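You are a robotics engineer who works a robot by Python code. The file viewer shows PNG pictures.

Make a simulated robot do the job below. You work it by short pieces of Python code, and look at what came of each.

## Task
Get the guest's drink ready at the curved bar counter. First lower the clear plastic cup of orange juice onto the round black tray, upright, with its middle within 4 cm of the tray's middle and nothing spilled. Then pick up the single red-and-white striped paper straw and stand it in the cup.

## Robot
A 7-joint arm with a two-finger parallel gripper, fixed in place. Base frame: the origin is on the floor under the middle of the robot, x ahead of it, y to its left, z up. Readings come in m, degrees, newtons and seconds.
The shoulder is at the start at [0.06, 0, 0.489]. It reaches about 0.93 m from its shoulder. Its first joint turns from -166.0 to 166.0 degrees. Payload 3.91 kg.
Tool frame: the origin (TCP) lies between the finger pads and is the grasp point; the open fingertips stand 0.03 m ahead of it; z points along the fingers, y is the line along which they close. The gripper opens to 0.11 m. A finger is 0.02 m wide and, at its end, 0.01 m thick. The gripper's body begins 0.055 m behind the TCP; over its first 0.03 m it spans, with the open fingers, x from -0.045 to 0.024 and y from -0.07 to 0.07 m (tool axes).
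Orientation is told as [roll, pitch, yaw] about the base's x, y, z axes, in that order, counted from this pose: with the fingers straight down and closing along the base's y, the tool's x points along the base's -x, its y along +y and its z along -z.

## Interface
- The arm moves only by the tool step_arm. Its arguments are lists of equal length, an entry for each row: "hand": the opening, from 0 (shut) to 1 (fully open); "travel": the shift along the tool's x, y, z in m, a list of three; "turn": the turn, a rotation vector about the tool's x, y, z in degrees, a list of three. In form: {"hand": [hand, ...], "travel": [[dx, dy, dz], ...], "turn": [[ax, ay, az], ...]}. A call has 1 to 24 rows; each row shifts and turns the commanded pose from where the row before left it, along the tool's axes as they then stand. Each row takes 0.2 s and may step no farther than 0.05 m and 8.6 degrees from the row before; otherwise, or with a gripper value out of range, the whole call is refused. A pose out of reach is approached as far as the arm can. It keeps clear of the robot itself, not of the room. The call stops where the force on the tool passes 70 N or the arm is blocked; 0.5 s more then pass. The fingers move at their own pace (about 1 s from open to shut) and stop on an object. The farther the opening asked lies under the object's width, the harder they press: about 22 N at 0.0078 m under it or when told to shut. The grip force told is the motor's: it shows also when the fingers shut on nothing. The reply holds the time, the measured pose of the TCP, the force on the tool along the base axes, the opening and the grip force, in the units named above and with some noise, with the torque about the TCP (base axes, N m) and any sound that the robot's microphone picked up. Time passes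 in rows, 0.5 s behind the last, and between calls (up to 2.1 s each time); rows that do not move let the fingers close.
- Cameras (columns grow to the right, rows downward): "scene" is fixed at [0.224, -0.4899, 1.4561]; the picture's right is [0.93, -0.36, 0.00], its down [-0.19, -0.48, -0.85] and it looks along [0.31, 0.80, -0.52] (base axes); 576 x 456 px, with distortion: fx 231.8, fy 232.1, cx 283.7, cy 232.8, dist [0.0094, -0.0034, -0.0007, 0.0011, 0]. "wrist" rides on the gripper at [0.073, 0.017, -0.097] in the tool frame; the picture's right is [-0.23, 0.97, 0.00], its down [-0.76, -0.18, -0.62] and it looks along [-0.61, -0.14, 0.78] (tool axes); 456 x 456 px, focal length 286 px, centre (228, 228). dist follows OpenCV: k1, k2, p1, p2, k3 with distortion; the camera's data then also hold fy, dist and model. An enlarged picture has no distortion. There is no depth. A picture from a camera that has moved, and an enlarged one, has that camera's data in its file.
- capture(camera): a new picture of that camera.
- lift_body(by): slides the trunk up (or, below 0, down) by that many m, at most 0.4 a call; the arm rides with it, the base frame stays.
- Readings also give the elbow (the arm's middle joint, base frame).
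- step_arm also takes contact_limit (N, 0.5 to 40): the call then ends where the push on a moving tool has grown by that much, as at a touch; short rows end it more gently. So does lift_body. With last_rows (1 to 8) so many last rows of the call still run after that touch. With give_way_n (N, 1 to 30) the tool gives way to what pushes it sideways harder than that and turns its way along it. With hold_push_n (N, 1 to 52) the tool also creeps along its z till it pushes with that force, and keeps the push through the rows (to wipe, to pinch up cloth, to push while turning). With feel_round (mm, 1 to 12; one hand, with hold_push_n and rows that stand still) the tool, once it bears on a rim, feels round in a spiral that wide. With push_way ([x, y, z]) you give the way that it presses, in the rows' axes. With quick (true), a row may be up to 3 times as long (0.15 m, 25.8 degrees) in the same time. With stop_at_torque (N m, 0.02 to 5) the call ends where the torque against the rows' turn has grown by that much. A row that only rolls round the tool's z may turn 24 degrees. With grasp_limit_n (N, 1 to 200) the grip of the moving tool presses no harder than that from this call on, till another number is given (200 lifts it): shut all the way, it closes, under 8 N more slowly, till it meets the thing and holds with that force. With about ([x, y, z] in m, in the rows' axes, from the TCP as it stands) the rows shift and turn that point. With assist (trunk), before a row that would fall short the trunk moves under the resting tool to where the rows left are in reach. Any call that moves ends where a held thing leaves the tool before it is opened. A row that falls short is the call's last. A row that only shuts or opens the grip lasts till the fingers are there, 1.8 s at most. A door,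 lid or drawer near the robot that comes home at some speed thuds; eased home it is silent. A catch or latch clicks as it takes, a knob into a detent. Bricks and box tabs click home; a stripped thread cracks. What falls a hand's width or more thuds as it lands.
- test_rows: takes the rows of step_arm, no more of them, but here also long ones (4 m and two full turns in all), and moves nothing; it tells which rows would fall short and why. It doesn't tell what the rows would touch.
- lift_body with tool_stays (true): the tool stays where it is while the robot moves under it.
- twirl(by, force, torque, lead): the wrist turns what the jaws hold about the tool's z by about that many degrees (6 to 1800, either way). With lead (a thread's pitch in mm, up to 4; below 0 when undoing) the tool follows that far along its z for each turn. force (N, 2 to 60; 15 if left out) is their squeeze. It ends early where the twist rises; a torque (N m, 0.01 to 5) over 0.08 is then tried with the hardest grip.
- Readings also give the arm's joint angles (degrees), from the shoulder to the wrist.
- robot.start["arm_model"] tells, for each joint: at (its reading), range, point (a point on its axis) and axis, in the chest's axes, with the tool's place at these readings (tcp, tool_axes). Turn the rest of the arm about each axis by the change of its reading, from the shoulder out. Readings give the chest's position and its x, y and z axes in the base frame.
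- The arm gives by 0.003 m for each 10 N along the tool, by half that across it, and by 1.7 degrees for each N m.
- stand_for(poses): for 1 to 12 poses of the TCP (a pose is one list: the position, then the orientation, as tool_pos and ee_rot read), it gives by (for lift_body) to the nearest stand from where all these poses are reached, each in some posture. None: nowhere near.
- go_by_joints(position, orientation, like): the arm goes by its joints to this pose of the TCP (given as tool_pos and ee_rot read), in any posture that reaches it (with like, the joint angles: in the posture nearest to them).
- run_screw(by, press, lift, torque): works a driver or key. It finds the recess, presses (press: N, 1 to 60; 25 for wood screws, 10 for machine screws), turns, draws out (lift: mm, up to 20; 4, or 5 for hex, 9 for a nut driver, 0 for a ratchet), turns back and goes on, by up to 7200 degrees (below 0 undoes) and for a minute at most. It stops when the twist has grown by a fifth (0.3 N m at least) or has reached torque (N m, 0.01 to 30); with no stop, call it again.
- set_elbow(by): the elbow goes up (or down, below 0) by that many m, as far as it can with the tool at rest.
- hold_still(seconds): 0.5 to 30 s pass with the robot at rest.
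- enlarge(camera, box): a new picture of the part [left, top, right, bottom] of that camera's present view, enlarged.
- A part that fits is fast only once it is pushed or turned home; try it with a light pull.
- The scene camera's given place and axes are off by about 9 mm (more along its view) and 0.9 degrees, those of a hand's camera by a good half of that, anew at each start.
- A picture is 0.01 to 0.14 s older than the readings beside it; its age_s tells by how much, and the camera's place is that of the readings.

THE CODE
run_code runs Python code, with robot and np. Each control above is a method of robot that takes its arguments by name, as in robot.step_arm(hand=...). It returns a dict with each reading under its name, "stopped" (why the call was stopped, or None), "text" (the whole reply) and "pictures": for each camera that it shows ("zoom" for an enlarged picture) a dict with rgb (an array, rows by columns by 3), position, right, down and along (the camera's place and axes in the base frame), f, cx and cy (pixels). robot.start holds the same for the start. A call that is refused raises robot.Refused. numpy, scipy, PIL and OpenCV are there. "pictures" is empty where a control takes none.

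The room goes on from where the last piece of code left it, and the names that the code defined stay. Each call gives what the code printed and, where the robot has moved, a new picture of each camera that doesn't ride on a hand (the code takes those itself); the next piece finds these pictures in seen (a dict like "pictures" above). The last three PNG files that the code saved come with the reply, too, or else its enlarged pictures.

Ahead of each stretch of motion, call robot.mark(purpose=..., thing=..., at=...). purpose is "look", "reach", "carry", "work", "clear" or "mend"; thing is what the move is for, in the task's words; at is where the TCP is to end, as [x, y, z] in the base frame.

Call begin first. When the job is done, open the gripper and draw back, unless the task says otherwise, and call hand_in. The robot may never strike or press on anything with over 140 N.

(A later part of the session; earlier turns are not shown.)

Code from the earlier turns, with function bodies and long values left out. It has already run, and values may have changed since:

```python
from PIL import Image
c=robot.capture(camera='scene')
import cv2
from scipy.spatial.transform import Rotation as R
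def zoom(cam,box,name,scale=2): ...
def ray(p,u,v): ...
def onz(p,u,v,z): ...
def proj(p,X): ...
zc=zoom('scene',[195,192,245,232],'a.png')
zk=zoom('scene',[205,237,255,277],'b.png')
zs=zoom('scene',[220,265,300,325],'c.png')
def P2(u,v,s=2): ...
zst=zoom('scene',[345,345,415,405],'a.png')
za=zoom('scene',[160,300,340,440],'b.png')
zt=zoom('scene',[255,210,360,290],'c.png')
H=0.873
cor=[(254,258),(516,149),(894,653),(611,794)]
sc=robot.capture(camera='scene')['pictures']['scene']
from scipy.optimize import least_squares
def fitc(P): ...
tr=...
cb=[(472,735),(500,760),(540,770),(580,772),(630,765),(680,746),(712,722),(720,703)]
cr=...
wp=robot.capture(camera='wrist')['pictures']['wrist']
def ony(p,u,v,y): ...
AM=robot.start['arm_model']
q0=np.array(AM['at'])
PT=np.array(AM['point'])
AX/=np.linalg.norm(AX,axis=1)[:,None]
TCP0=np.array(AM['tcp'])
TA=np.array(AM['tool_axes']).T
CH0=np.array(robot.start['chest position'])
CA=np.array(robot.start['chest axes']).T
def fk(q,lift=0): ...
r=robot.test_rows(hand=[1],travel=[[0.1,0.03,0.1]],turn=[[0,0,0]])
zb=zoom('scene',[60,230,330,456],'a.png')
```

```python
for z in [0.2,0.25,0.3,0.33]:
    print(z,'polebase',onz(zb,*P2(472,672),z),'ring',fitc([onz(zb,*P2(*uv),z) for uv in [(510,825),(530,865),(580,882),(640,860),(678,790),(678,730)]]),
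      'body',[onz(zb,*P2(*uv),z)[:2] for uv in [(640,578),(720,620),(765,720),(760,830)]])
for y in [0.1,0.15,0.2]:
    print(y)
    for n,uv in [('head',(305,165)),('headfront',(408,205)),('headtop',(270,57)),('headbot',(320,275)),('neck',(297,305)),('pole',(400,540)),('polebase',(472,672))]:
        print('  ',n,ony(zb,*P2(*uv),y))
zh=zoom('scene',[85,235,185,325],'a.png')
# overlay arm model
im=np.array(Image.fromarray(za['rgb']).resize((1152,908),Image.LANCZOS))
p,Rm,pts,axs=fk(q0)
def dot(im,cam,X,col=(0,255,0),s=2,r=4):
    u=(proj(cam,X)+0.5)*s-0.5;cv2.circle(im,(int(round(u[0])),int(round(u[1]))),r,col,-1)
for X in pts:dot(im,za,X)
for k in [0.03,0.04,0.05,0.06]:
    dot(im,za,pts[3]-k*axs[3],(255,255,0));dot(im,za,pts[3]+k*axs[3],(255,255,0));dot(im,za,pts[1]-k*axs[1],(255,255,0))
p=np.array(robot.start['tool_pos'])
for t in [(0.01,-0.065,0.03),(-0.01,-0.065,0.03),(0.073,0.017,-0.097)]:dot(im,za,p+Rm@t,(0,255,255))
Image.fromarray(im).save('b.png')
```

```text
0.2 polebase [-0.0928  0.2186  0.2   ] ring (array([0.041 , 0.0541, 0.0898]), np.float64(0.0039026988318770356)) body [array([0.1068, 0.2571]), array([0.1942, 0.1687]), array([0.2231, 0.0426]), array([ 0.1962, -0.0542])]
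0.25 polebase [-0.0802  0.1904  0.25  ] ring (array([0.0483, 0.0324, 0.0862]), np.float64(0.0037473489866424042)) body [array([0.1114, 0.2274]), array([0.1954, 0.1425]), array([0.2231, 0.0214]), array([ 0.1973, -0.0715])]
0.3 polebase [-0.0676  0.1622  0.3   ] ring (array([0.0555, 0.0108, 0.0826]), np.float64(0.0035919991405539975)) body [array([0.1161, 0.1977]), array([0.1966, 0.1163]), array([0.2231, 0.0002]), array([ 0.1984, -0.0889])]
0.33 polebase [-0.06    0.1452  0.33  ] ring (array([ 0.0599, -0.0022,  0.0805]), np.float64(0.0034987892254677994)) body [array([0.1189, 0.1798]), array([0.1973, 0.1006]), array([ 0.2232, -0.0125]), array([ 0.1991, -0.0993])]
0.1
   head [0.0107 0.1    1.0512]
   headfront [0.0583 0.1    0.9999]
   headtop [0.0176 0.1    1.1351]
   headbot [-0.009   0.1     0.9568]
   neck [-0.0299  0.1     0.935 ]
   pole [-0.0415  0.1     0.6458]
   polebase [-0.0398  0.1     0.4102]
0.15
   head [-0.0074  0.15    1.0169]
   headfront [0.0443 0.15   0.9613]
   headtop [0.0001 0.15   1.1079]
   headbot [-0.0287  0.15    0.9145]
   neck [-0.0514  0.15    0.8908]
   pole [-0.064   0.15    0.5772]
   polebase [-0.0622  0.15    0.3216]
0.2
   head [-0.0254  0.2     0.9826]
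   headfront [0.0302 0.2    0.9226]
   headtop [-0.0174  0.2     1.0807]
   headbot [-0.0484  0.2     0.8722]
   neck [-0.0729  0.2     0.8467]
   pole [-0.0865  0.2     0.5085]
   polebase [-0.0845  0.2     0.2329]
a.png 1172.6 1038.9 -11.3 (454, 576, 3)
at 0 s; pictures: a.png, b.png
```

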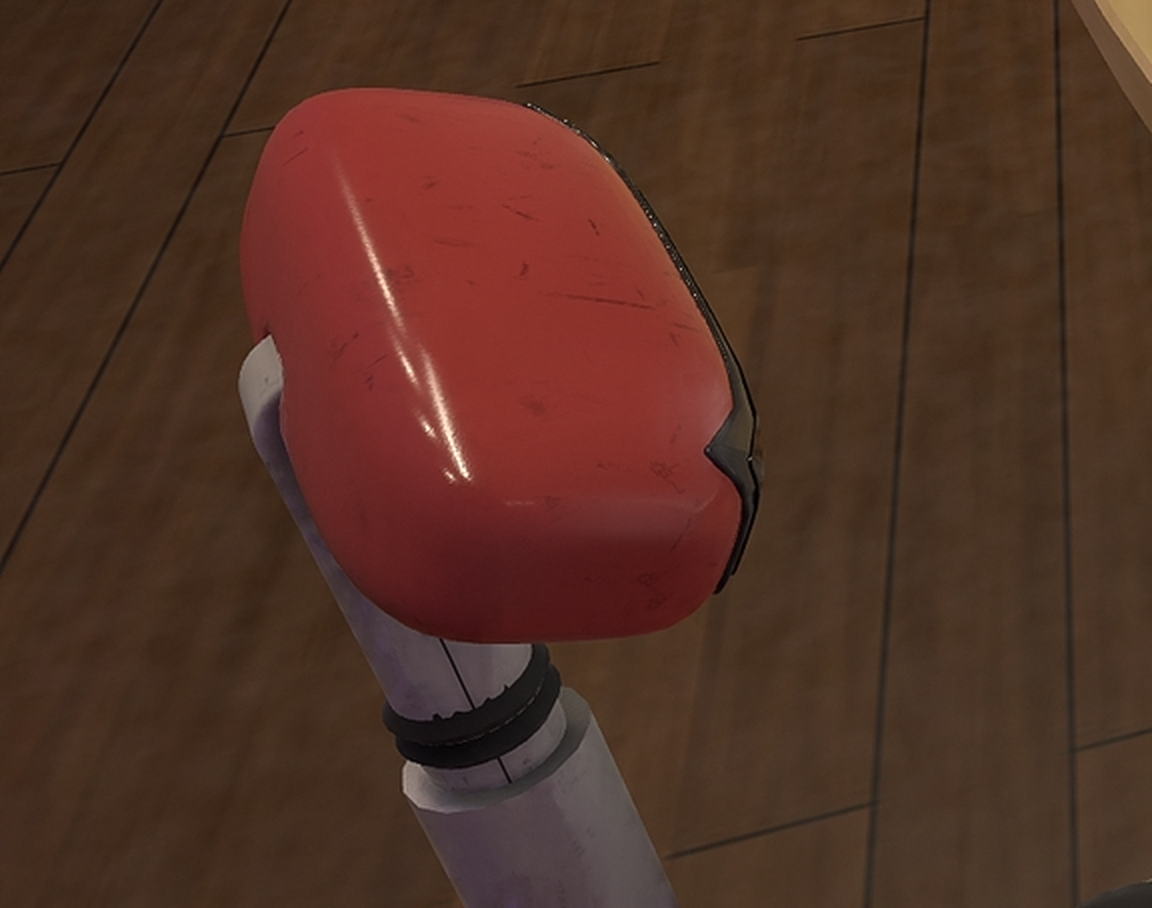

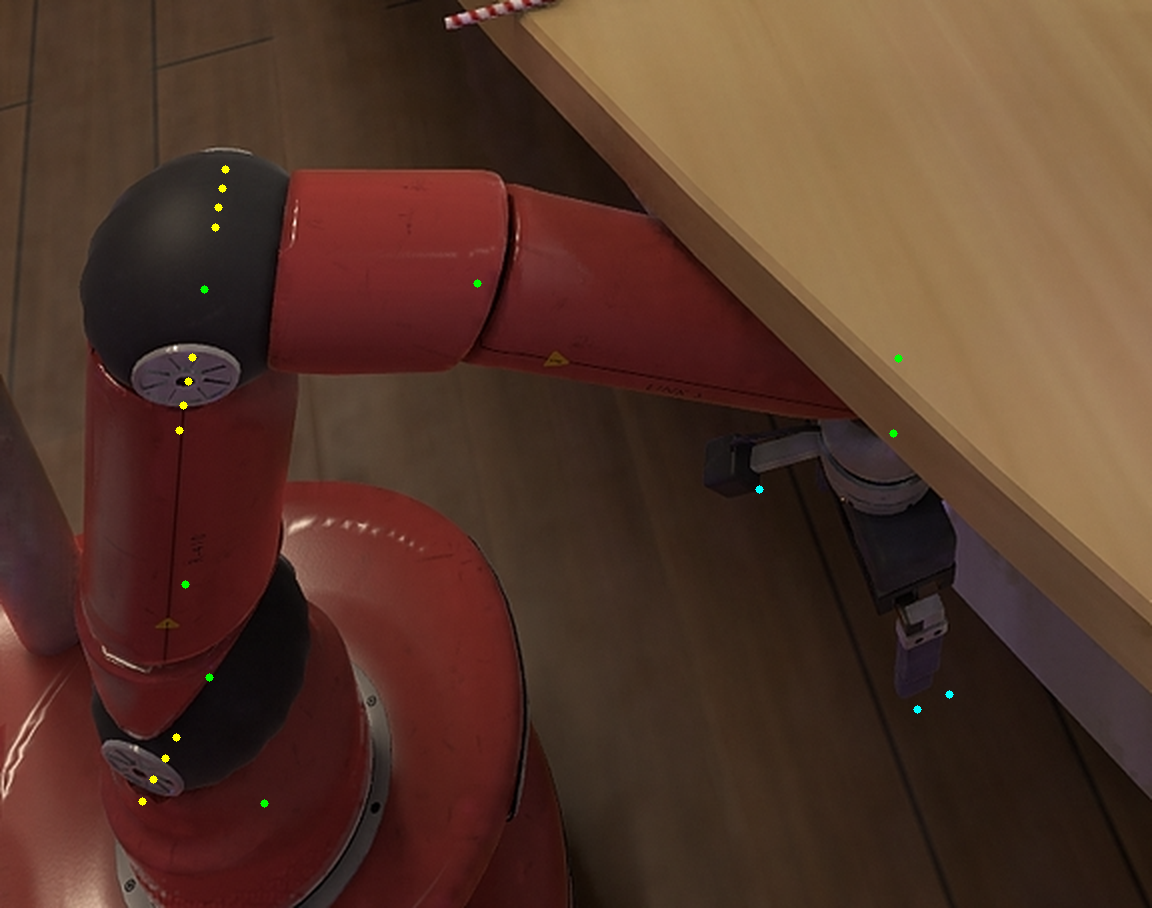

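```python
E=[[0.196,0.3263],[0.2339,0.2056],[0.287,0.0571],[0.3361,-0.0753],[0.4353,-0.2957],[0.4449,-0.3178],[0.0476,1.039],[0.0299,1.3416]]
rr=least_squares(lambda x:np.linalg.norm(np.array(E)-x[:2],axis=1)-x[2],[3,1.4,3]);EC=rr.x;print(EC,rr.fun)
def sdf(X):
    X=np.atleast_2d(X);dr=np.linalg.norm(X[:,:2]-EC[:2],axis=1)-EC[2];dz=np.abs(X[:,2]-(H-0.02))-0.02
    d=np.hypot(np.maximum(dr,0),np.maximum(dz,0))+np.minimum(np.maximum(dr,dz),0)
    return np.minimum(d,np.maximum(dr+0.30,X[:,2]-H))
HP=np.array([(x,y,z) for x in(-0.045,0.024) for y in(-0.07,0,0.07) for z in(-0.055,-0.085,-0.11)]+[(x,y,z) for x in(-.01,.01) for y in(-.067,.067) for z in(0.03,0,-0.03)])
def clear(q,lift):
    p,Rm,pts,axs=fk(q,lift)
    t=np.linspace(0,1,12)[:,None]
    ua=sdf(pts[1]+t*(pts[3]-pts[1])).min()-0.055
    fa=min((sdf(pts[4]+t*(pts[5]-pts[4]))-0.04).min(),(sdf(pts[3]+t*(pts[4]-pts[3]))-0.045).min())
    wr=sdf(pts[5]+t*(p-0.09*Rm[:,2]-pts[5])).min()-0.045
    hd=sdf(p+HP@Rm.T).min();cam=sdf(p+Rm@[0.083,0.019,-0.11])[0]-0.025
    return np.array([ua,fa,wr,hd,cam])
R0=np.diag([-1.,1,-1])
def e2R(e):return R.from_euler('xyz',e,degrees=True).as_matrix()@R0
def R2e(M):return R.from_matrix(M@R0.T).as_euler('xyz',degrees=True)
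def ik(p,M,q,lift,w=np.ones(7)):
    q=np.array(q,float)
    for i in range(60):
        a,Rm,pts,axs=fk(q,lift)
        e=np.r_[p-a,R.from_matrix(M@Rm.T).as_rotvec()]
        if np.linalg.norm(e)<1e-5:break
        J=np.r_[np.cross(axs,a-pts).T,axs.T]*w
        dq=w*(J.T@np.linalg.solve(J@J.T+1e-4*np.eye(6),e));q+=np.degrees(dq*min(1,0.2/np.abs(dq).max()))
    return q,np.linalg.norm(e)
def rows(poses,p0,M0):
    T=[];U=[]
    for p,M in poses:
        T.append((M0.T@(p-p0)).tolist());U.append(R.from_matrix(M0.T@M).as_rotvec(degrees=True).tolist());p0,M0=p,M
    return T,U
from scipy.interpolate import PchipInterpolator as PC
Q=np.array([q0,[46,6,17,118,-2,57,-8],[56,5,6,110,-1,58,-4],[59,3,1,88,0,68,0],[56,0,0,70,0,82,0]])
ss=np.linspace(0,1,21)[1:];se=0.5*ss+0.5*(3*ss**2-2*ss**3)
qs=PC([0,0.17,0.38,0.7,1],Q)(se)
poses1=[fk(q)[:2] for q in qs]
qq=q0.copy();print(clear(q0,0))
for q,(p,M) in zip(qs,poses1):
    qq,e=ik(p,M,qq,0);print(p,R2e(M).round(0),clear(q,0).round(3),clear(qq,0).min().round(3),qq.round(0))
for l in [0.03,0.06,0.1,0.146]:print(clear(qs[-1],l))
T,U=rows(poses1,*fk(q0)[:2]);print(np.linalg.norm(T,axis=1).max(),np.linalg.norm(U,axis=1).max())
print(robot.test_rows(hand=[1]*len(T),travel=T,turn=U)['text'])
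print(robot.stand_for(poses=[[0.30,0.60,0.95,0,-55,68],[0.607,0.25,0.955,0,-55,24],[0.41,0.06,0.905,0,0,0],[0.617,0.253,1.16,0,-88,24]])['text'])
```

```text
[4.1824 1.5058 4.1578] [-0.0005 -0.0007 -0.0017  0.0008 -0.0001  0.0009  0.0033 -0.002 ]
[0.1237 0.0094 0.0767 0.1447 0.1918]
[ 0.4297 -0.1089  0.5006] [ 0.  0. -3.] [0.125 0.016 0.082 0.156 0.197] 0.016 [ 39.   6.  24. 117.  -3.  59. -10.]
[ 0.4201 -0.1298  0.4958] [ 0.  1. -7.] [0.128 0.025 0.087 0.169 0.201] 0.025 [ 41.   6.  22. 117.  -3.  58. -10.]
[ 0.4091 -0.154   0.4925] [  0.   1. -12.] [0.131 0.034 0.091 0.186 0.205] 0.034 [ 43.   6.  20. 118.  -2.  57.  -9.]
[ 0.3959 -0.181   0.4909] [  0.   1. -18.] [0.134 0.046 0.092 0.207 0.209] 0.046 [ 45.   6.  18. 118.  -2.  57.  -8.]
[ 0.3797 -0.212   0.4924] [  0.   0. -24.] [0.139 0.059 0.091 0.23  0.212] 0.059 [ 48.   6.  15. 118.  -2.  57.  -7.]
[ 0.3619 -0.2523  0.5025] [ -0.  -1. -32.] [0.145 0.075 0.09  0.22  0.211] 0.075 [ 51.   6.  12. 116.  -2.  57.  -6.]
[ 0.3434 -0.2943  0.52  ] [ -1.  -4. -40.] [0.151 0.091 0.093 0.201 0.208] 0.091 [ 54.   5.   9. 113.  -1.  58.  -5.]
[ 0.3307 -0.3268  0.5408] [ -1.  -7. -45.] [0.156 0.102 0.098 0.181 0.203] 0.098 [ 57.   5.   7. 110.  -1.  58.  -4.]
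[ 0.3262 -0.349   0.5642] [ -1. -10. -49.] [0.158 0.104 0.099 0.16  0.192] 0.099 [ 58.   5.   6. 107.  -1.  59.  -3.]
[ 0.3224 -0.3695  0.5936] [ -1. -13. -52.] [0.16  0.106 0.101 0.137 0.178] 0.101 [ 59.   4.   5. 103.  -1.  60.  -2.]
[ 0.3188 -0.3862  0.6266] [ -0. -15. -55.] [0.162 0.112 0.107 0.114 0.164] 0.107 [60.  4.  4. 98. -0. 63. -1.]
[ 0.3156 -0.3981  0.6604] [ -0. -18. -57.] [0.164 0.12  0.114 0.098 0.151] 0.098 [60.  4.  3. 93. -0. 65. -0.]
[ 0.3132 -0.4045  0.692 ] [  0. -20. -58.] [0.165 0.126 0.118 0.09  0.141] 0.09 [61.  3.  3. 89. -0. 67.  0.]
[ 0.3118 -0.4062  0.7201] [  0. -22. -58.] [0.165 0.132 0.119 0.09  0.134] 0.09 [61.  3.  3. 85. -0. 70.  0.]
[ 0.3107 -0.4043  0.7461] [  0. -24. -58.] [0.166 0.139 0.118 0.089 0.13 ] 0.089 [61.  2.  3. 82. -0. 72.  0.]
[ 0.31   -0.3997  0.7697] [  0. -25. -58.] [0.166 0.147 0.117 0.087 0.128] 0.087 [61.  2.  3. 79. -0. 74.  0.]
[ 0.3096 -0.393   0.7905] [  0. -26. -58.] [0.166 0.155 0.115 0.084 0.127] 0.084 [61.  1.  3. 76. -0. 77.  0.]
[ 0.3094 -0.3853  0.8084] [ -0. -27. -57.] [0.167 0.161 0.113 0.081 0.125] 0.081 [60.  1.  3. 74. -0. 79.  0.]
[ 0.3094 -0.3775  0.8231] [ -0. -28. -57.] [0.167 0.164 0.112 0.08  0.124] 0.08 [60.  0.  4. 72. -0. 80.  0.]
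[ 0.3095 -0.3703  0.8347] [ -0. -28. -56.] [0.167 0.166 0.112 0.078 0.123] 0.078 [60.  0.  4. 70.  0. 82. -0.]
[0.1679 0.1739 0.1227 0.0761 0.1297]
[0.1684 0.1819 0.1374 0.0761 0.1418]
[0.1695 0.1941 0.1623 0.0843 0.1642]
[0.1703 0.2148 0.196  0.1097 0.1962]
0.04913575936525827 8.145089896537872
every row is in reach
by: None
at 0 s; pictures: scene
```

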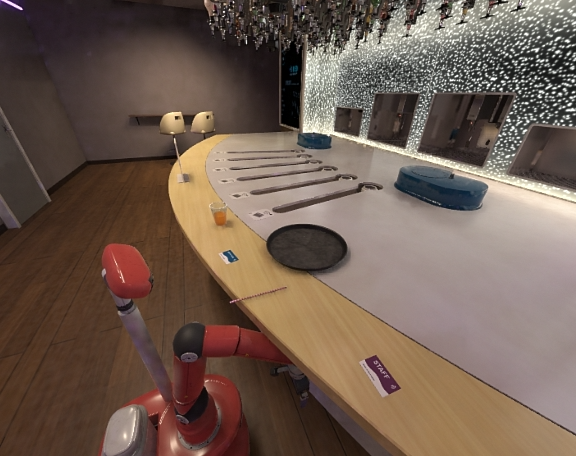

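```python
for ps in [[0.30,0.60,0.95,0,-55,68],[0.30,0.60,0.95,0,-55,80],[0.607,0.25,0.955,0,-55,24],[0.41,0.06,0.905,0,0,0],[0.41,0.06,0.905,0,-10,0],[0.617,0.253,1.16,0,-88,24],[0.617,0.253,1.03,0,-88,24]]:
    q,e=ik(np.array(ps[:3]),e2R(ps[3:]),[-np.degrees(np.arctan2(ps[1],ps[0]-.06)),15,0,60,0,40,0],0.146,w=np.array([1,1,0,1,1,1,1]))
    print(ps,robot.stand_for(poses=[ps])['text'],q.round(0),round(e,4),clear(q,0.146).round(3))
```

```text
[0.3, 0.6, 0.95, 0, -55, 68] by: 0.1 [-68.  16.   0.  66.  -0.  43.   0.] 0.0 [0.106 0.126 0.084 0.052 0.047]
[0.3, 0.6, 0.95, 0, -55, 80] by: 0.1 [-64.  17.   0.  64.  18.  46. -22.] 0.0 [0.097 0.116 0.084 0.052 0.047]
[0.607, 0.25, 0.955, 0, -55, 24] by: 0.1 [-25.   9.   0.  75.  -1.  41.   1.] 0.0 [0.11  0.126 0.089 0.057 0.052]
[0.41, 0.06, 0.905, 0, 0, 0] by: 0.1 [-10.  -2.   0.  82.  -0. 101.  10.] 0.0 [0.162 0.171 0.077 0.002 0.117]
[0.41, 0.06, 0.905, 0, -10, 0] by: 0.1 [-11.  -8.   0.  88.  -2.  90.  11.] 0.0 [0.183 0.175 0.076 0.001 0.101]
[0.617, 0.253, 1.16, 0, -88, 24] by: None [-25.  10.   0.  56.  -2.  25.   2.] 0.0 [0.101 0.13  0.245 0.265 0.183]
[0.617, 0.253, 1.03, 0, -88, 24] by: 0.1 [-25.   3.   0.  87. -34.   1.  34.] 0.0 [0.134 0.124 0.115 0.135 0.053]
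at 0 s; pictures: scene
```

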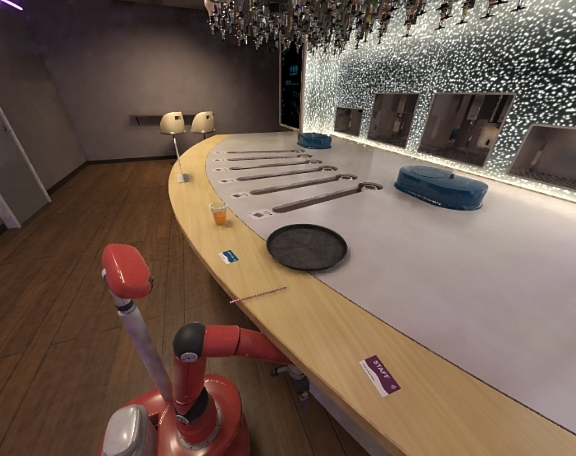

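```python
last=robot.start
def cur():return np.array(last['tool_pos']),e2R(last['ee_rot'])
def go(poses,hand,**kw):
    global last
    T,U=rows(poses,*cur())
    if np.isscalar(hand):hand=[hand]*len(T)
    last=robot.step_arm(hand=[float(h) for h in hand],travel=T,turn=U,**kw)
    print(last['text']);print('stopped',last['stopped'],'err',np.array(last['tool_pos'])-poses[-1][0]);return last
def lift():return last['chest position'][2]-CH0[2]
robot.mark(purpose='reach',thing='clear plastic cup of orange juice',at=[0.30,0.60,0.945])
go(poses1,1)
print(clear(last['joint angles'],lift()))
```

```text
t: 4.5
tool_pos: [0.3086, -0.3715, 0.8346]
ee_rot: [0.1, -27.7, -55.8]
ft_force: [0.2, 0.1, 0.7]
ft_torque: [0.01, -0.01, 0.04]
gripper_width: 0.1098
grip_force: 0.1
joint angles: [55.5, 0.0, -0.9, 70.1, 0.4, 82.0, -0.5]
elbow: [0.0827, -0.0304, 0.8654]
joints allow a turn about the tool's z of: [170.0, -170.0]
trunk travel left (down, up): [-0.044, 0.146]
chest position: [0.0004, -0.0006, 0.4871]
chest axes: [[1.0, 0.0, -0.0004], [0.0, 1.0, 0.0002], [0.0004, -0.0002, 1.0]]
stopped None err [-0.0009 -0.0012 -0.0001]
[0.1673 0.1669 0.1141 0.0798 0.1249]
at 4 s; pictures: scene
```

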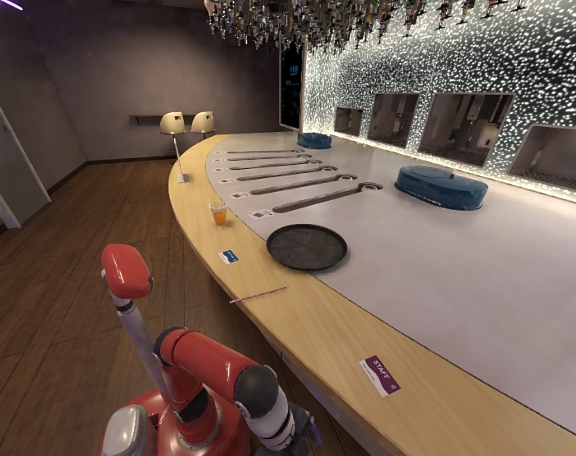

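```python
views=[]
def snap(name='w.png',s=2):
    p=robot.capture(camera='wrist')['pictures']['wrist'];p['tool']=cur()
    Image.fromarray(p['rgb']).resize((456*s,456*s),Image.LANCZOS).save(name);views.append(p);return p
w0=snap('a.png')
last=robot.lift_body(by=0.144);print(last['text'])
w1=snap('b.png')
st1=last
z1=zoom('scene',[150,270,400,456],'c.png')
```

```text
t: 6.7
tool_pos: [0.3087, -0.3708, 0.9778]
ee_rot: [0.1, -27.8, -55.9]
ft_force: [0.1, 0.0, -0.4]
ft_torque: [-0.04, 0.02, 0.0]
gripper_width: 0.1098
grip_force: 0.1
joint angles: [56.8, 0.1, 0.4, 70.2, 0.4, 81.9, -0.5]
elbow: [0.0808, -0.0297, 1.0055]
trunk travel left (down, up): [-0.188, 0.002]
chest position: [0.0001, 0.0007, 0.6332]
chest axes: [[1.0, 0.0, -0.0005], [0.0, 1.0, 0.0002], [0.0005, -0.0002, 1.0]]
c.png 535.3 308.5 -72.3 (454, 576, 3)
at 7 s; pictures: scene, a.png, b.png, c.png
```

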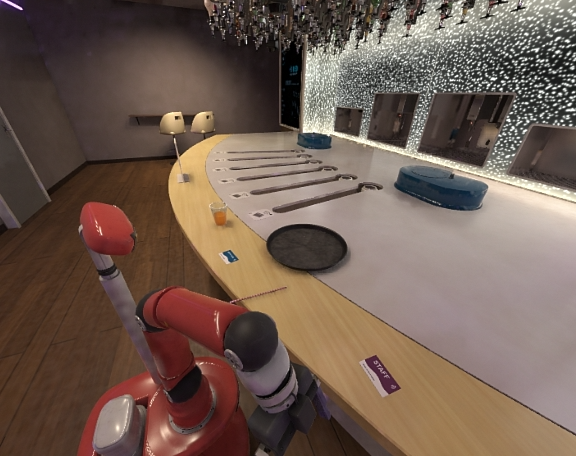

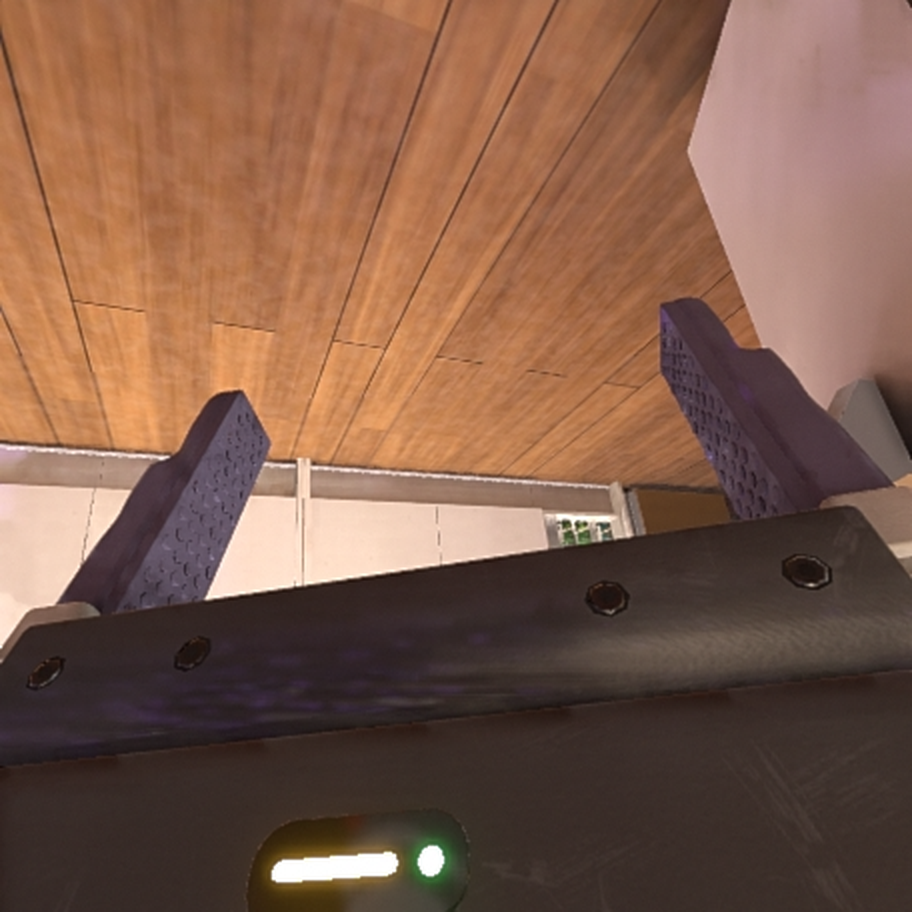

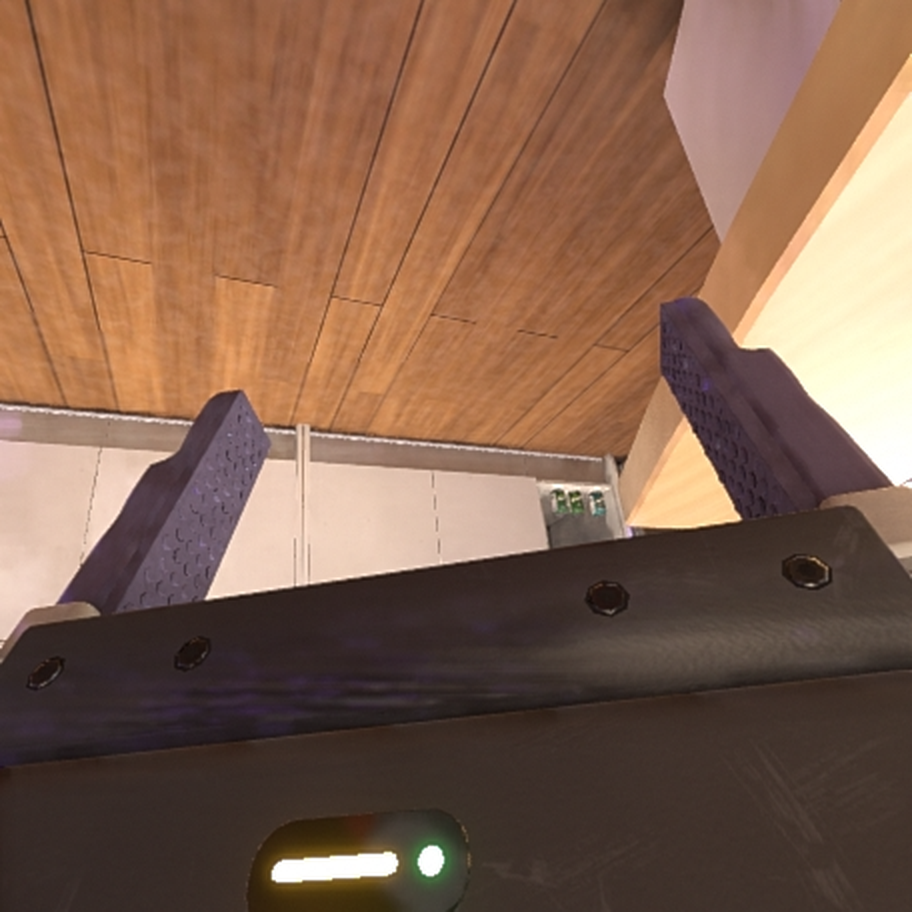

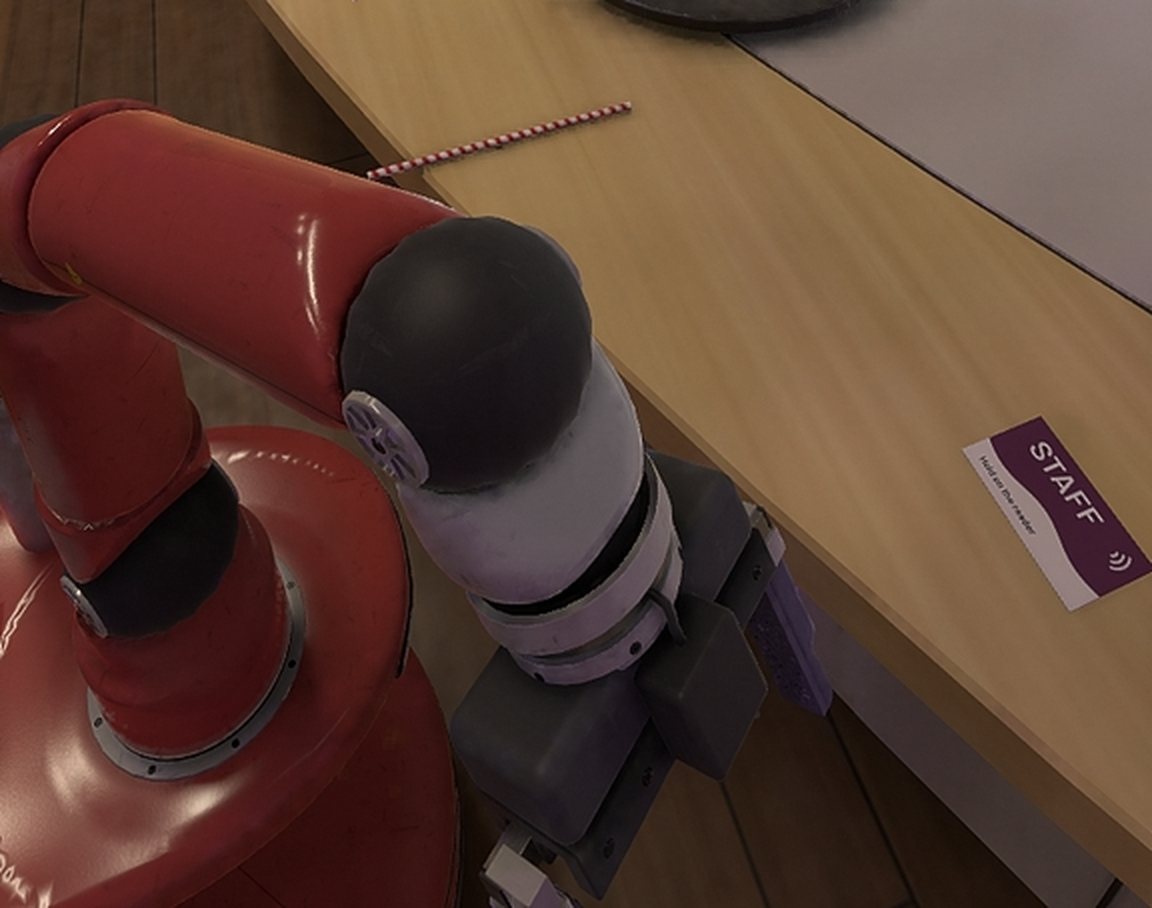

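```python
SH=np.array([0.06,0])
def cyl(h,r,z,pitch,yaw=None):
    return np.array([SH[0]+r*np.cos(np.radians(h)),r*np.sin(np.radians(h)),z]),e2R([0,pitch,h if yaw is None else yaw])
def tocyl(p=None,e=None):
    if p is None:p=np.array(last['tool_pos']);e=last['ee_rot']
    return np.array([np.degrees(np.arctan2(p[1],p[0]-SH[0])),np.linalg.norm(p[:2]-SH),p[2],e[1],e[2]])
def ease(n,k=0.6):
    s=np.linspace(0,1,n+1)[1:];return (1-k)*s+k*(3*s**2-2*s**3)
def cpath(keys,ts,n,k=0.6):
    return [cyl(*c) for c in PC(ts,np.array(keys,float))(ease(n,k))]
def check(poses,verbose=True):
    qq=np.array(last['joint angles'])
    for p,M in poses:
        qq,e=ik(p,M,qq,lift(),w=np.array([1,1,0.1,1,1,1,1]))
        if verbose:print(p,R2e(M).round(0),clear(qq,lift()).round(3),qq.round(0),round(e,4))
    T,U=rows(poses,*cur());print('max step',np.linalg.norm(T,axis=1).max(),np.linalg.norm(U,axis=1).max())
    t=robot.test_rows(hand=[1]*len(T),travel=T,turn=U)['text'];print(t);return t.startswith('every')
ps=cpath([tocyl(),[30,0.455,0.995,-30,30]],[0,1],19)
if check(ps,False):
    go(ps,1);w2=snap('a.png');st2=last;z2=zoom('scene',[200,170,370,305],'b.png')
```

```text
max step 0.0463396206736345 5.875535656826172
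every row is in reach
t: 11.7
tool_pos: [0.454, 0.2275, 0.9962]
ee_rot: [-0.1, -29.8, 30.0]
ft_force: [0.5, 0.3, -0.4]
ft_torque: [0.02, 0.0, -0.01]
gripper_width: 0.1098
grip_force: 0.0
joint angles: [7.3, 1.8, 39.0, 65.9, -2.0, 82.9, 1.3]
elbow: [0.1049, 0.0214, 1.0049]
joints allow a turn about the tool's z of: [170.0, -170.0]
trunk travel left (down, up): [-0.188, 0.002]
chest position: [0.0014, 0.0016, 0.6327]
chest axes: [[1.0, 0.0, -0.001], [0.0, 1.0, -0.0019], [0.001, 0.0019, 1.0]]
stopped None err [-0.      0.      0.0012]
b.png 782.0 283.9 211.1 (454, 576, 3)
at 12 s; pictures: scene, a.png, b.png
```

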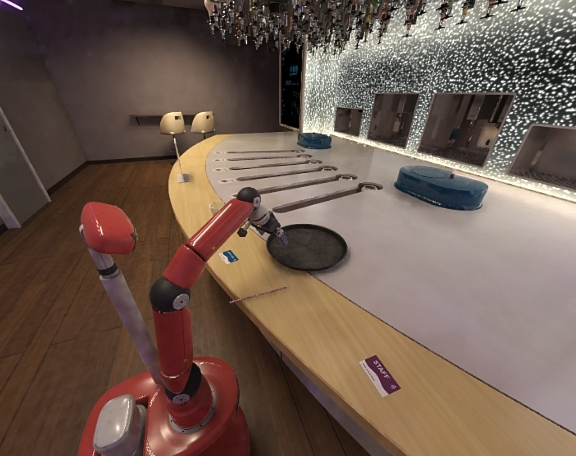

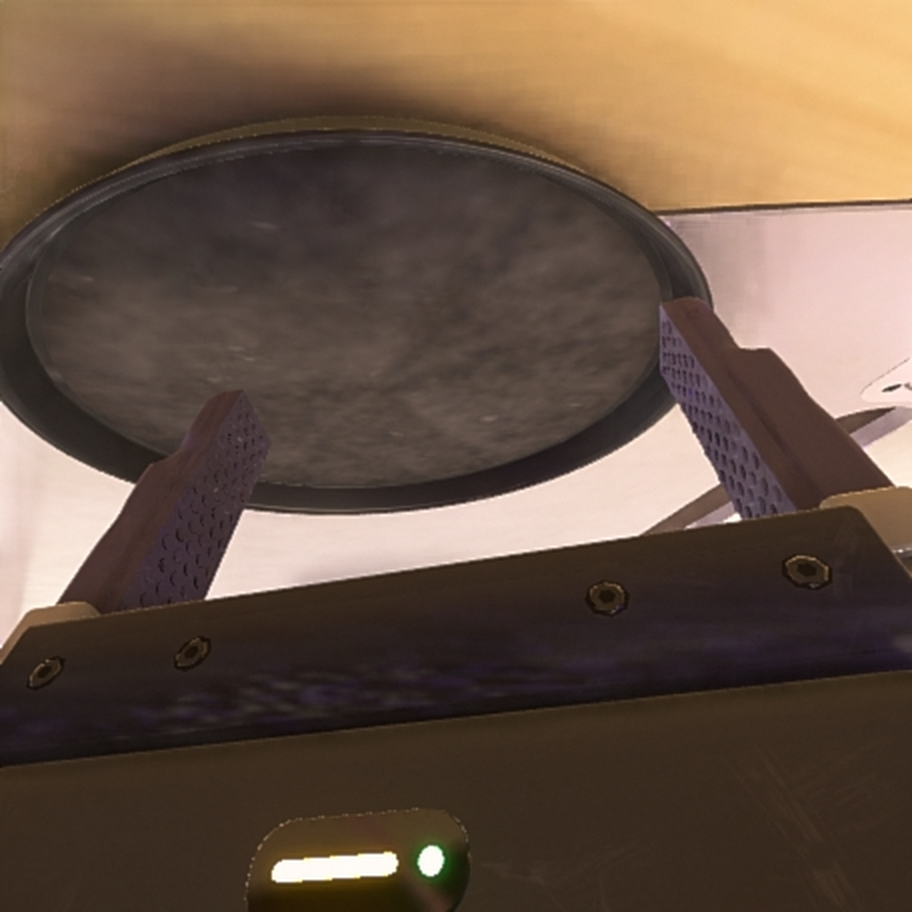

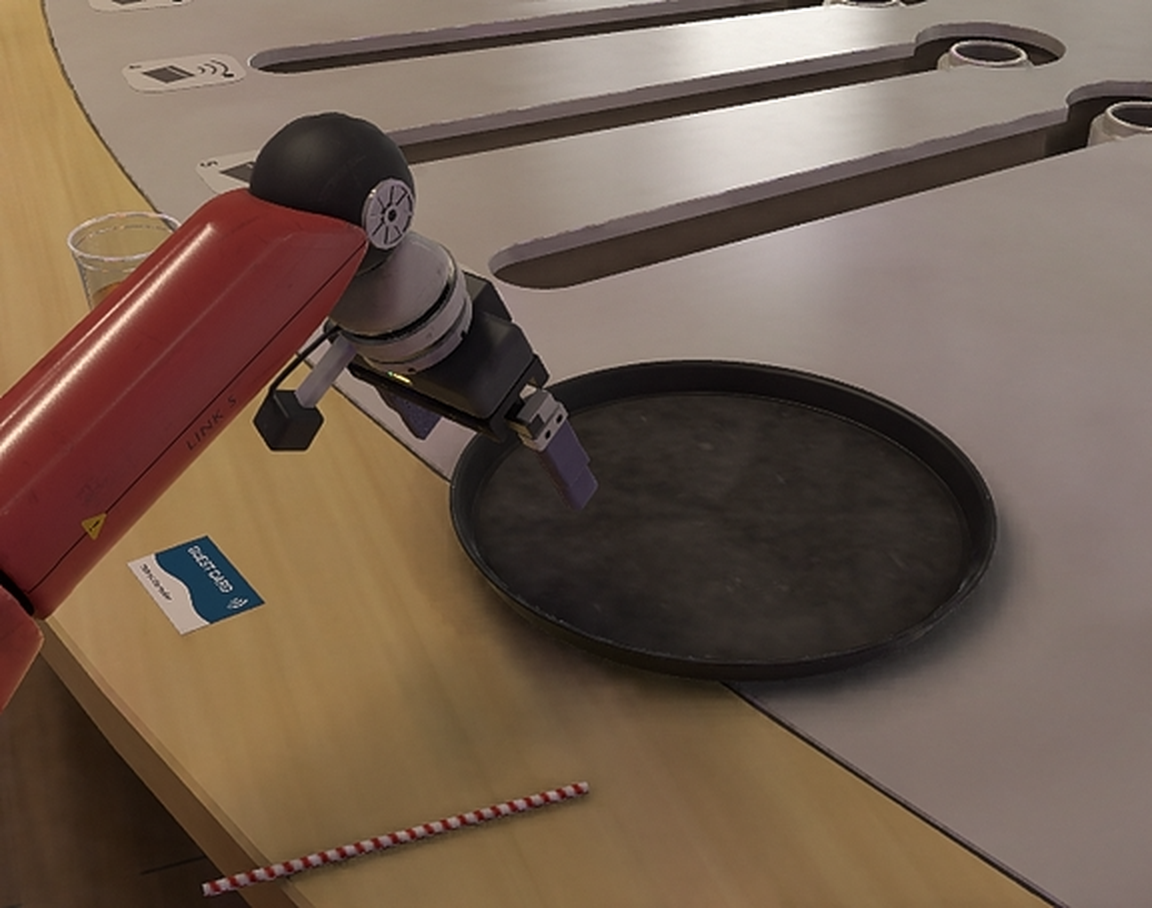

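```python
trw=[(0,252),(60,203),(130,168),(220,141),(330,129),(440,135),(540,159),(620,191),(680,238),(708,288),(675,405),(620,448),(540,483),(440,506),(340,514),(260,511),(130,484),(60,450),(0,402)]
for z in [0.885,0.89,0.895,0.9,0.905]:
    print(z,fitc([onz(w2,*P2(*uv),z) for uv in trw]),fitc([onz(zt,*P2(*uv),z) for uv in tr]))
def check(poses,verbose=True,w3=1):
    qq=np.array(last['joint angles'])
    for p,M in poses:
        qq,e=ik(p,M,qq,lift(),w=np.array([1,1,w3,1,1,1,1]))
        if verbose:print(p,R2e(M).round(0),clear(qq,lift()).round(3),qq.round(0),fk(qq,lift())[2][3].round(3),round(e,4))
    T,U=rows(poses,*cur());print('max step',np.linalg.norm(T,axis=1).max(),np.linalg.norm(U,axis=1).max())
    t=robot.test_rows(hand=[1]*len(T),travel=T,turn=U)['text'];print(t);return t.startswith('every')
ps=cpath([tocyl(),[56,0.475,0.99,-44,57],[68,0.53,0.97,-55,70]],[0,0.6,1],11)
check(ps)
```

```text
0.885 (array([0.6577, 0.2587, 0.1931]), np.float64(0.0024321862057045673)) (array([0.626 , 0.2706, 0.177 ]), np.float64(0.0032221846673326504))
0.89 (array([0.648 , 0.2564, 0.187 ]), np.float64(0.00235575043426689)) (array([0.6225, 0.264 , 0.1755]), np.float64(0.003193974330880478))
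0.895 (array([0.6384, 0.2542, 0.181 ]), np.float64(0.002279314664203891)) (array([0.619 , 0.2573, 0.1739]), np.float64(0.003165763994549181))
0.9 (array([0.6287, 0.2519, 0.1749]), np.float64(0.0022028788932713372)) (array([0.6154, 0.2507, 0.1724]), np.float64(0.0031375536578500396))
0.905 (array([0.619 , 0.2497, 0.1688]), np.float64(0.0021264431223380065)) (array([0.6119, 0.244 , 0.1708]), np.float64(0.0031093433194200604))
[0.4436 0.2449 0.9961] [  0. -31.  33.] [0.146 0.179 0.155 0.092 0.15 ] [ 6.  1. 40. 67. -1. 81.  1.] [0.1   0.02  1.007] 0.0
[0.4279 0.2695 0.9959] [  0. -33.  36.] [0.152 0.185 0.154 0.092 0.146] [ 5. -0. 41. 69.  0. 79. -0.] [0.091 0.022 1.007] 0.0
[0.4079 0.2982 0.9952] [  0. -35.  41.] [0.159 0.191 0.151 0.092 0.14 ] [ 4. -1. 43. 71.  2. 76. -1.] [0.08  0.024 1.008] 0.0
[0.3846 0.3284 0.9941] [ -0. -37.  46.] [0.166 0.197 0.148 0.091 0.134] [ 2. -3. 44. 73.  4. 72. -3.] [0.068 0.026 1.008] 0.0
[0.3595 0.3579 0.9926] [  0. -40.  51.] [0.173 0.201 0.144 0.09  0.126] [ 1. -5. 45. 76.  7. 68. -5.] [0.056 0.027 1.008] 0.0
[0.3343 0.385  0.9907] [  0. -43.  55.] [0.179 0.201 0.139 0.089 0.117] [-1. -6. 46. 78. 10. 64. -7.] [0.045 0.027 1.008] 0.0
[0.3109 0.41   0.988 ] [ -0. -46.  60.] [0.183 0.198 0.133 0.087 0.107] [-3. -7. 47. 80. 12. 59. -9.] [0.037 0.026 1.008] 0.0
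[0.2921 0.4357 0.9834] [ -0. -49.  63.] [0.183 0.192 0.125 0.083 0.095] [ -5.  -7.  49.  82.  13.  54. -10.] [0.036 0.026 1.008] 0.0
[0.2772 0.4594 0.9781] [  0. -51.  66.] [0.181 0.184 0.116 0.079 0.084] [ -6.  -6.  51.  84.  13.  49. -11.] [0.04  0.027 1.008] 0.0
[0.2659 0.4786 0.9733] [  0. -54.  69.] [0.178 0.176 0.109 0.074 0.074] [ -7.  -5.  54.  85.  12.  45. -10.] [0.046 0.029 1.008] 0.0
[0.2585 0.4914 0.97  ] [ -0. -55.  70.] [0.175 0.17  0.104 0.072 0.067] [ -8.  -4.  55.  85.  11.  42. -10.] [0.052 0.03  1.008] 0.0
max step 0.038736951093756605 5.685510671363942
every row is in reach
at 12 s; pictures: scene
```

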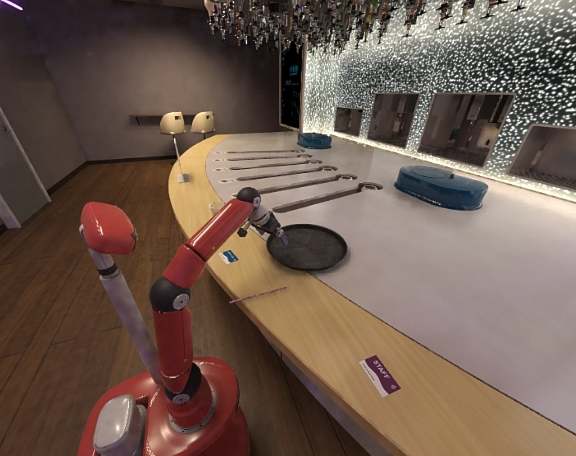

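```python
zh2=zoom('scene',[60,195,160,285],'a.png')
```

```text
a.png 1173.7 1165.7 190.3 (454, 576, 3)
at 12 s; pictures: a.png
```

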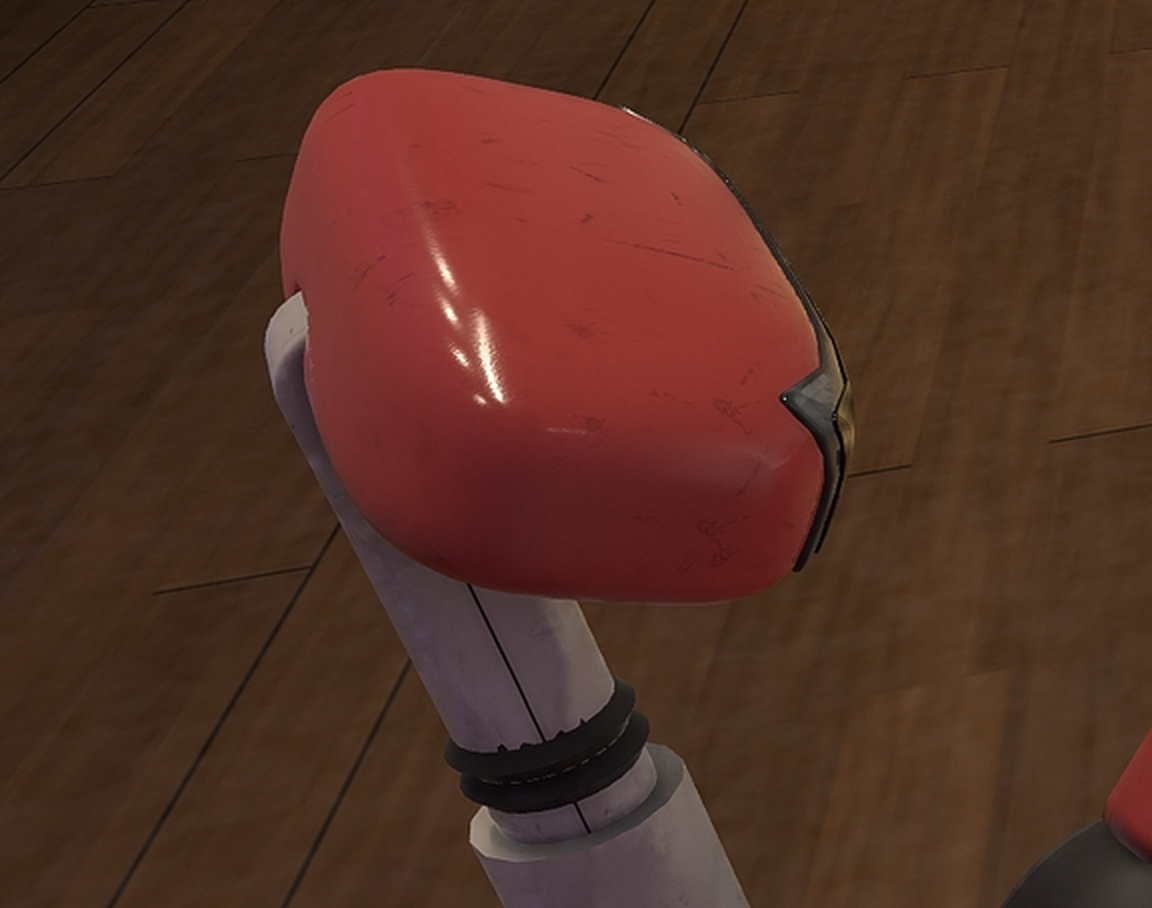

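```python
def tri(rays):
    A=np.zeros((3,3));b=np.zeros(3)
    for o,d in rays:
        N=np.eye(3)-np.outer(d,d);A+=N;b+=N@o
    X=np.linalg.solve(A,b);return X,[round(float(np.linalg.norm(np.cross(X-o,d))),4) for o,d in rays]
for a,b in [((710,452),(783,399)),((718,592),(797,570)),((535,405),(579,328)),((595,240),(678,198)),((512,781),(589,832))]:
    print(tri([(zh['position']+[0,0,0.1456],ray(zh,*P2(*a))),(zh2['position'],ray(zh2,*P2(*b)))]))
ps=cpath([tocyl(),[54,0.505,0.985,-44,54],[68,0.555,0.962,-55,69]],[0,0.55,1],11)
check(ps)
for p,M in ps:print(np.linalg.norm((p+HP@M.T)[:,:2]-[0.305,0.61],axis=1).min()-0.044)
```

```text
(array([0.0513, 0.0913, 1.16  ]), [0.0005, 0.0005])
(array([0.0417, 0.0863, 1.1154]), [0.0005, 0.0005])
(array([0.0163, 0.0959, 1.1844]), [0.0007, 0.0007])
(array([0.0183, 0.182 , 1.1769]), [0.0015, 0.0015])
(array([-0.0519,  0.1517,  1.0053]), [0.0006, 0.0006])
[0.4471 0.2468 0.9959] [  0. -31.  32.] [0.144 0.177 0.155 0.092 0.149] [ 6.  2. 40. 67. -2. 81.  1.] [0.103 0.02  1.006] 0.0
[0.4358 0.2744 0.9951] [  0. -33.  36.] [0.146 0.178 0.153 0.092 0.144] [ 4.  1. 42. 68. -2. 78.  1.] [0.099 0.022 1.007] 0.0
[0.4201 0.3074 0.9936] [  0. -36.  40.] [0.149 0.181 0.149 0.09  0.137] [ 2.  1. 44. 69. -1. 74.  1.] [0.095 0.025 1.007] 0.0
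[0.4006 0.3428 0.9912] [ -0. -38.  45.] [0.151 0.182 0.144 0.088 0.128] [ 0.  1. 46. 71. -1. 70.  1.] [0.09  0.027 1.007] 0.0
[0.3784 0.378  0.9882] [  0. -41.  50.] [0.154 0.184 0.138 0.086 0.118] [-2.  0. 48. 73. -0. 65.  0.] [0.086 0.029 1.007] 0.0
[0.355  0.411  0.9847] [ -0. -44.  54.] [0.155 0.185 0.131 0.083 0.108] [-4.  0. 50. 75. -0. 60.  0.] [0.083 0.031 1.007] 0.0
[0.3319 0.4408 0.9804] [  0. -47.  59.] [0.156 0.182 0.124 0.08  0.096] [-6.  0. 52. 77. -0. 56.  0.] [0.082 0.032 1.007] 0.0
[0.3103 0.4667 0.9752] [  0. -50.  62.] [0.155 0.177 0.115 0.075 0.085] [-8.  1. 54. 79. -1. 51.  0.] [0.082 0.034 1.007] 0.0
[0.2917 0.488  0.9698] [  0. -52.  65.] [0.153 0.17  0.107 0.07  0.074] [-10.   1.  56.  81.  -2.  47.   0.] [0.084 0.036 1.007] 0.0
[0.2773 0.5042 0.9652] [  0. -54.  68.] [0.15  0.164 0.1   0.066 0.065] [-11.   2.  57.  82.  -3.  43.   1.] [0.087 0.038 1.006] 0.0
[0.2679 0.5146 0.962 ] [  0. -55.  69.] [0.148 0.16  0.096 0.064 0.059] [-12.   3.  58.  83.  -4.  41.   2.] [0.09  0.039 1.006] 0.0
max step 0.041750783723981694 5.602572106919803
every row is in reach
0.27543211153019725
0.245180438827522
0.20808875990649517
0.16798823253387113
0.12855886454922594
0.09368166038498262
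0.06676591182751246
0.05104469675629032
0.04694116277983984
0.050051485690613004
0.054097357659998624
at 12 s; pictures: scene
```

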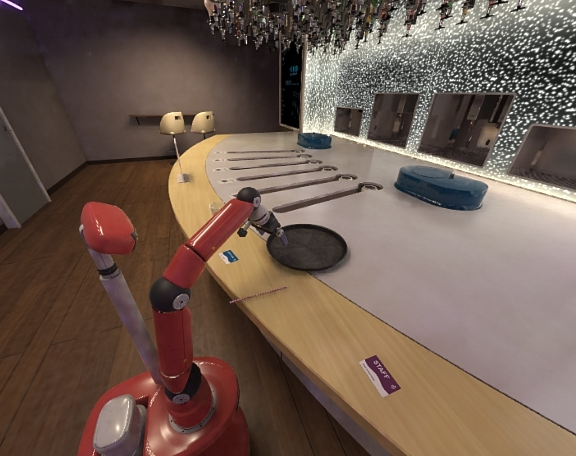

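```python
go(ps,1);w3=snap('a.png');st3=last;z3=zoom('scene',[160,170,270,270],'b.png')
```

```text
t: 14.5
tool_pos: [0.2674, 0.5137, 0.9586]
ee_rot: [-0.4, -55.0, 69.4]
ft_force: [0.7, 0.3, 0.4]
ft_torque: [0.01, 0.01, 0.02]
gripper_width: 0.1098
grip_force: 0.1
joint angles: [-13.1, 1.3, 55.5, 83.6, -0.5, 40.6, -0.9]
elbow: [0.0809, 0.0386, 1.0089]
joints allow a turn about the tool's z of: [170.0, -210.0]
trunk travel left (down, up): [-0.188, 0.002]
chest position: [0.001, 0.0021, 0.6327]
chest axes: [[1.0, 0.0, -0.0003], [0.0, 1.0, -0.0027], [0.0003, 0.0027, 1.0]]
stopped None err [-0.0005 -0.0009 -0.0034]
b.png 1055.4 600.7 284.9 (454, 576, 3)
at 15 s; pictures: scene, a.png, b.png
```

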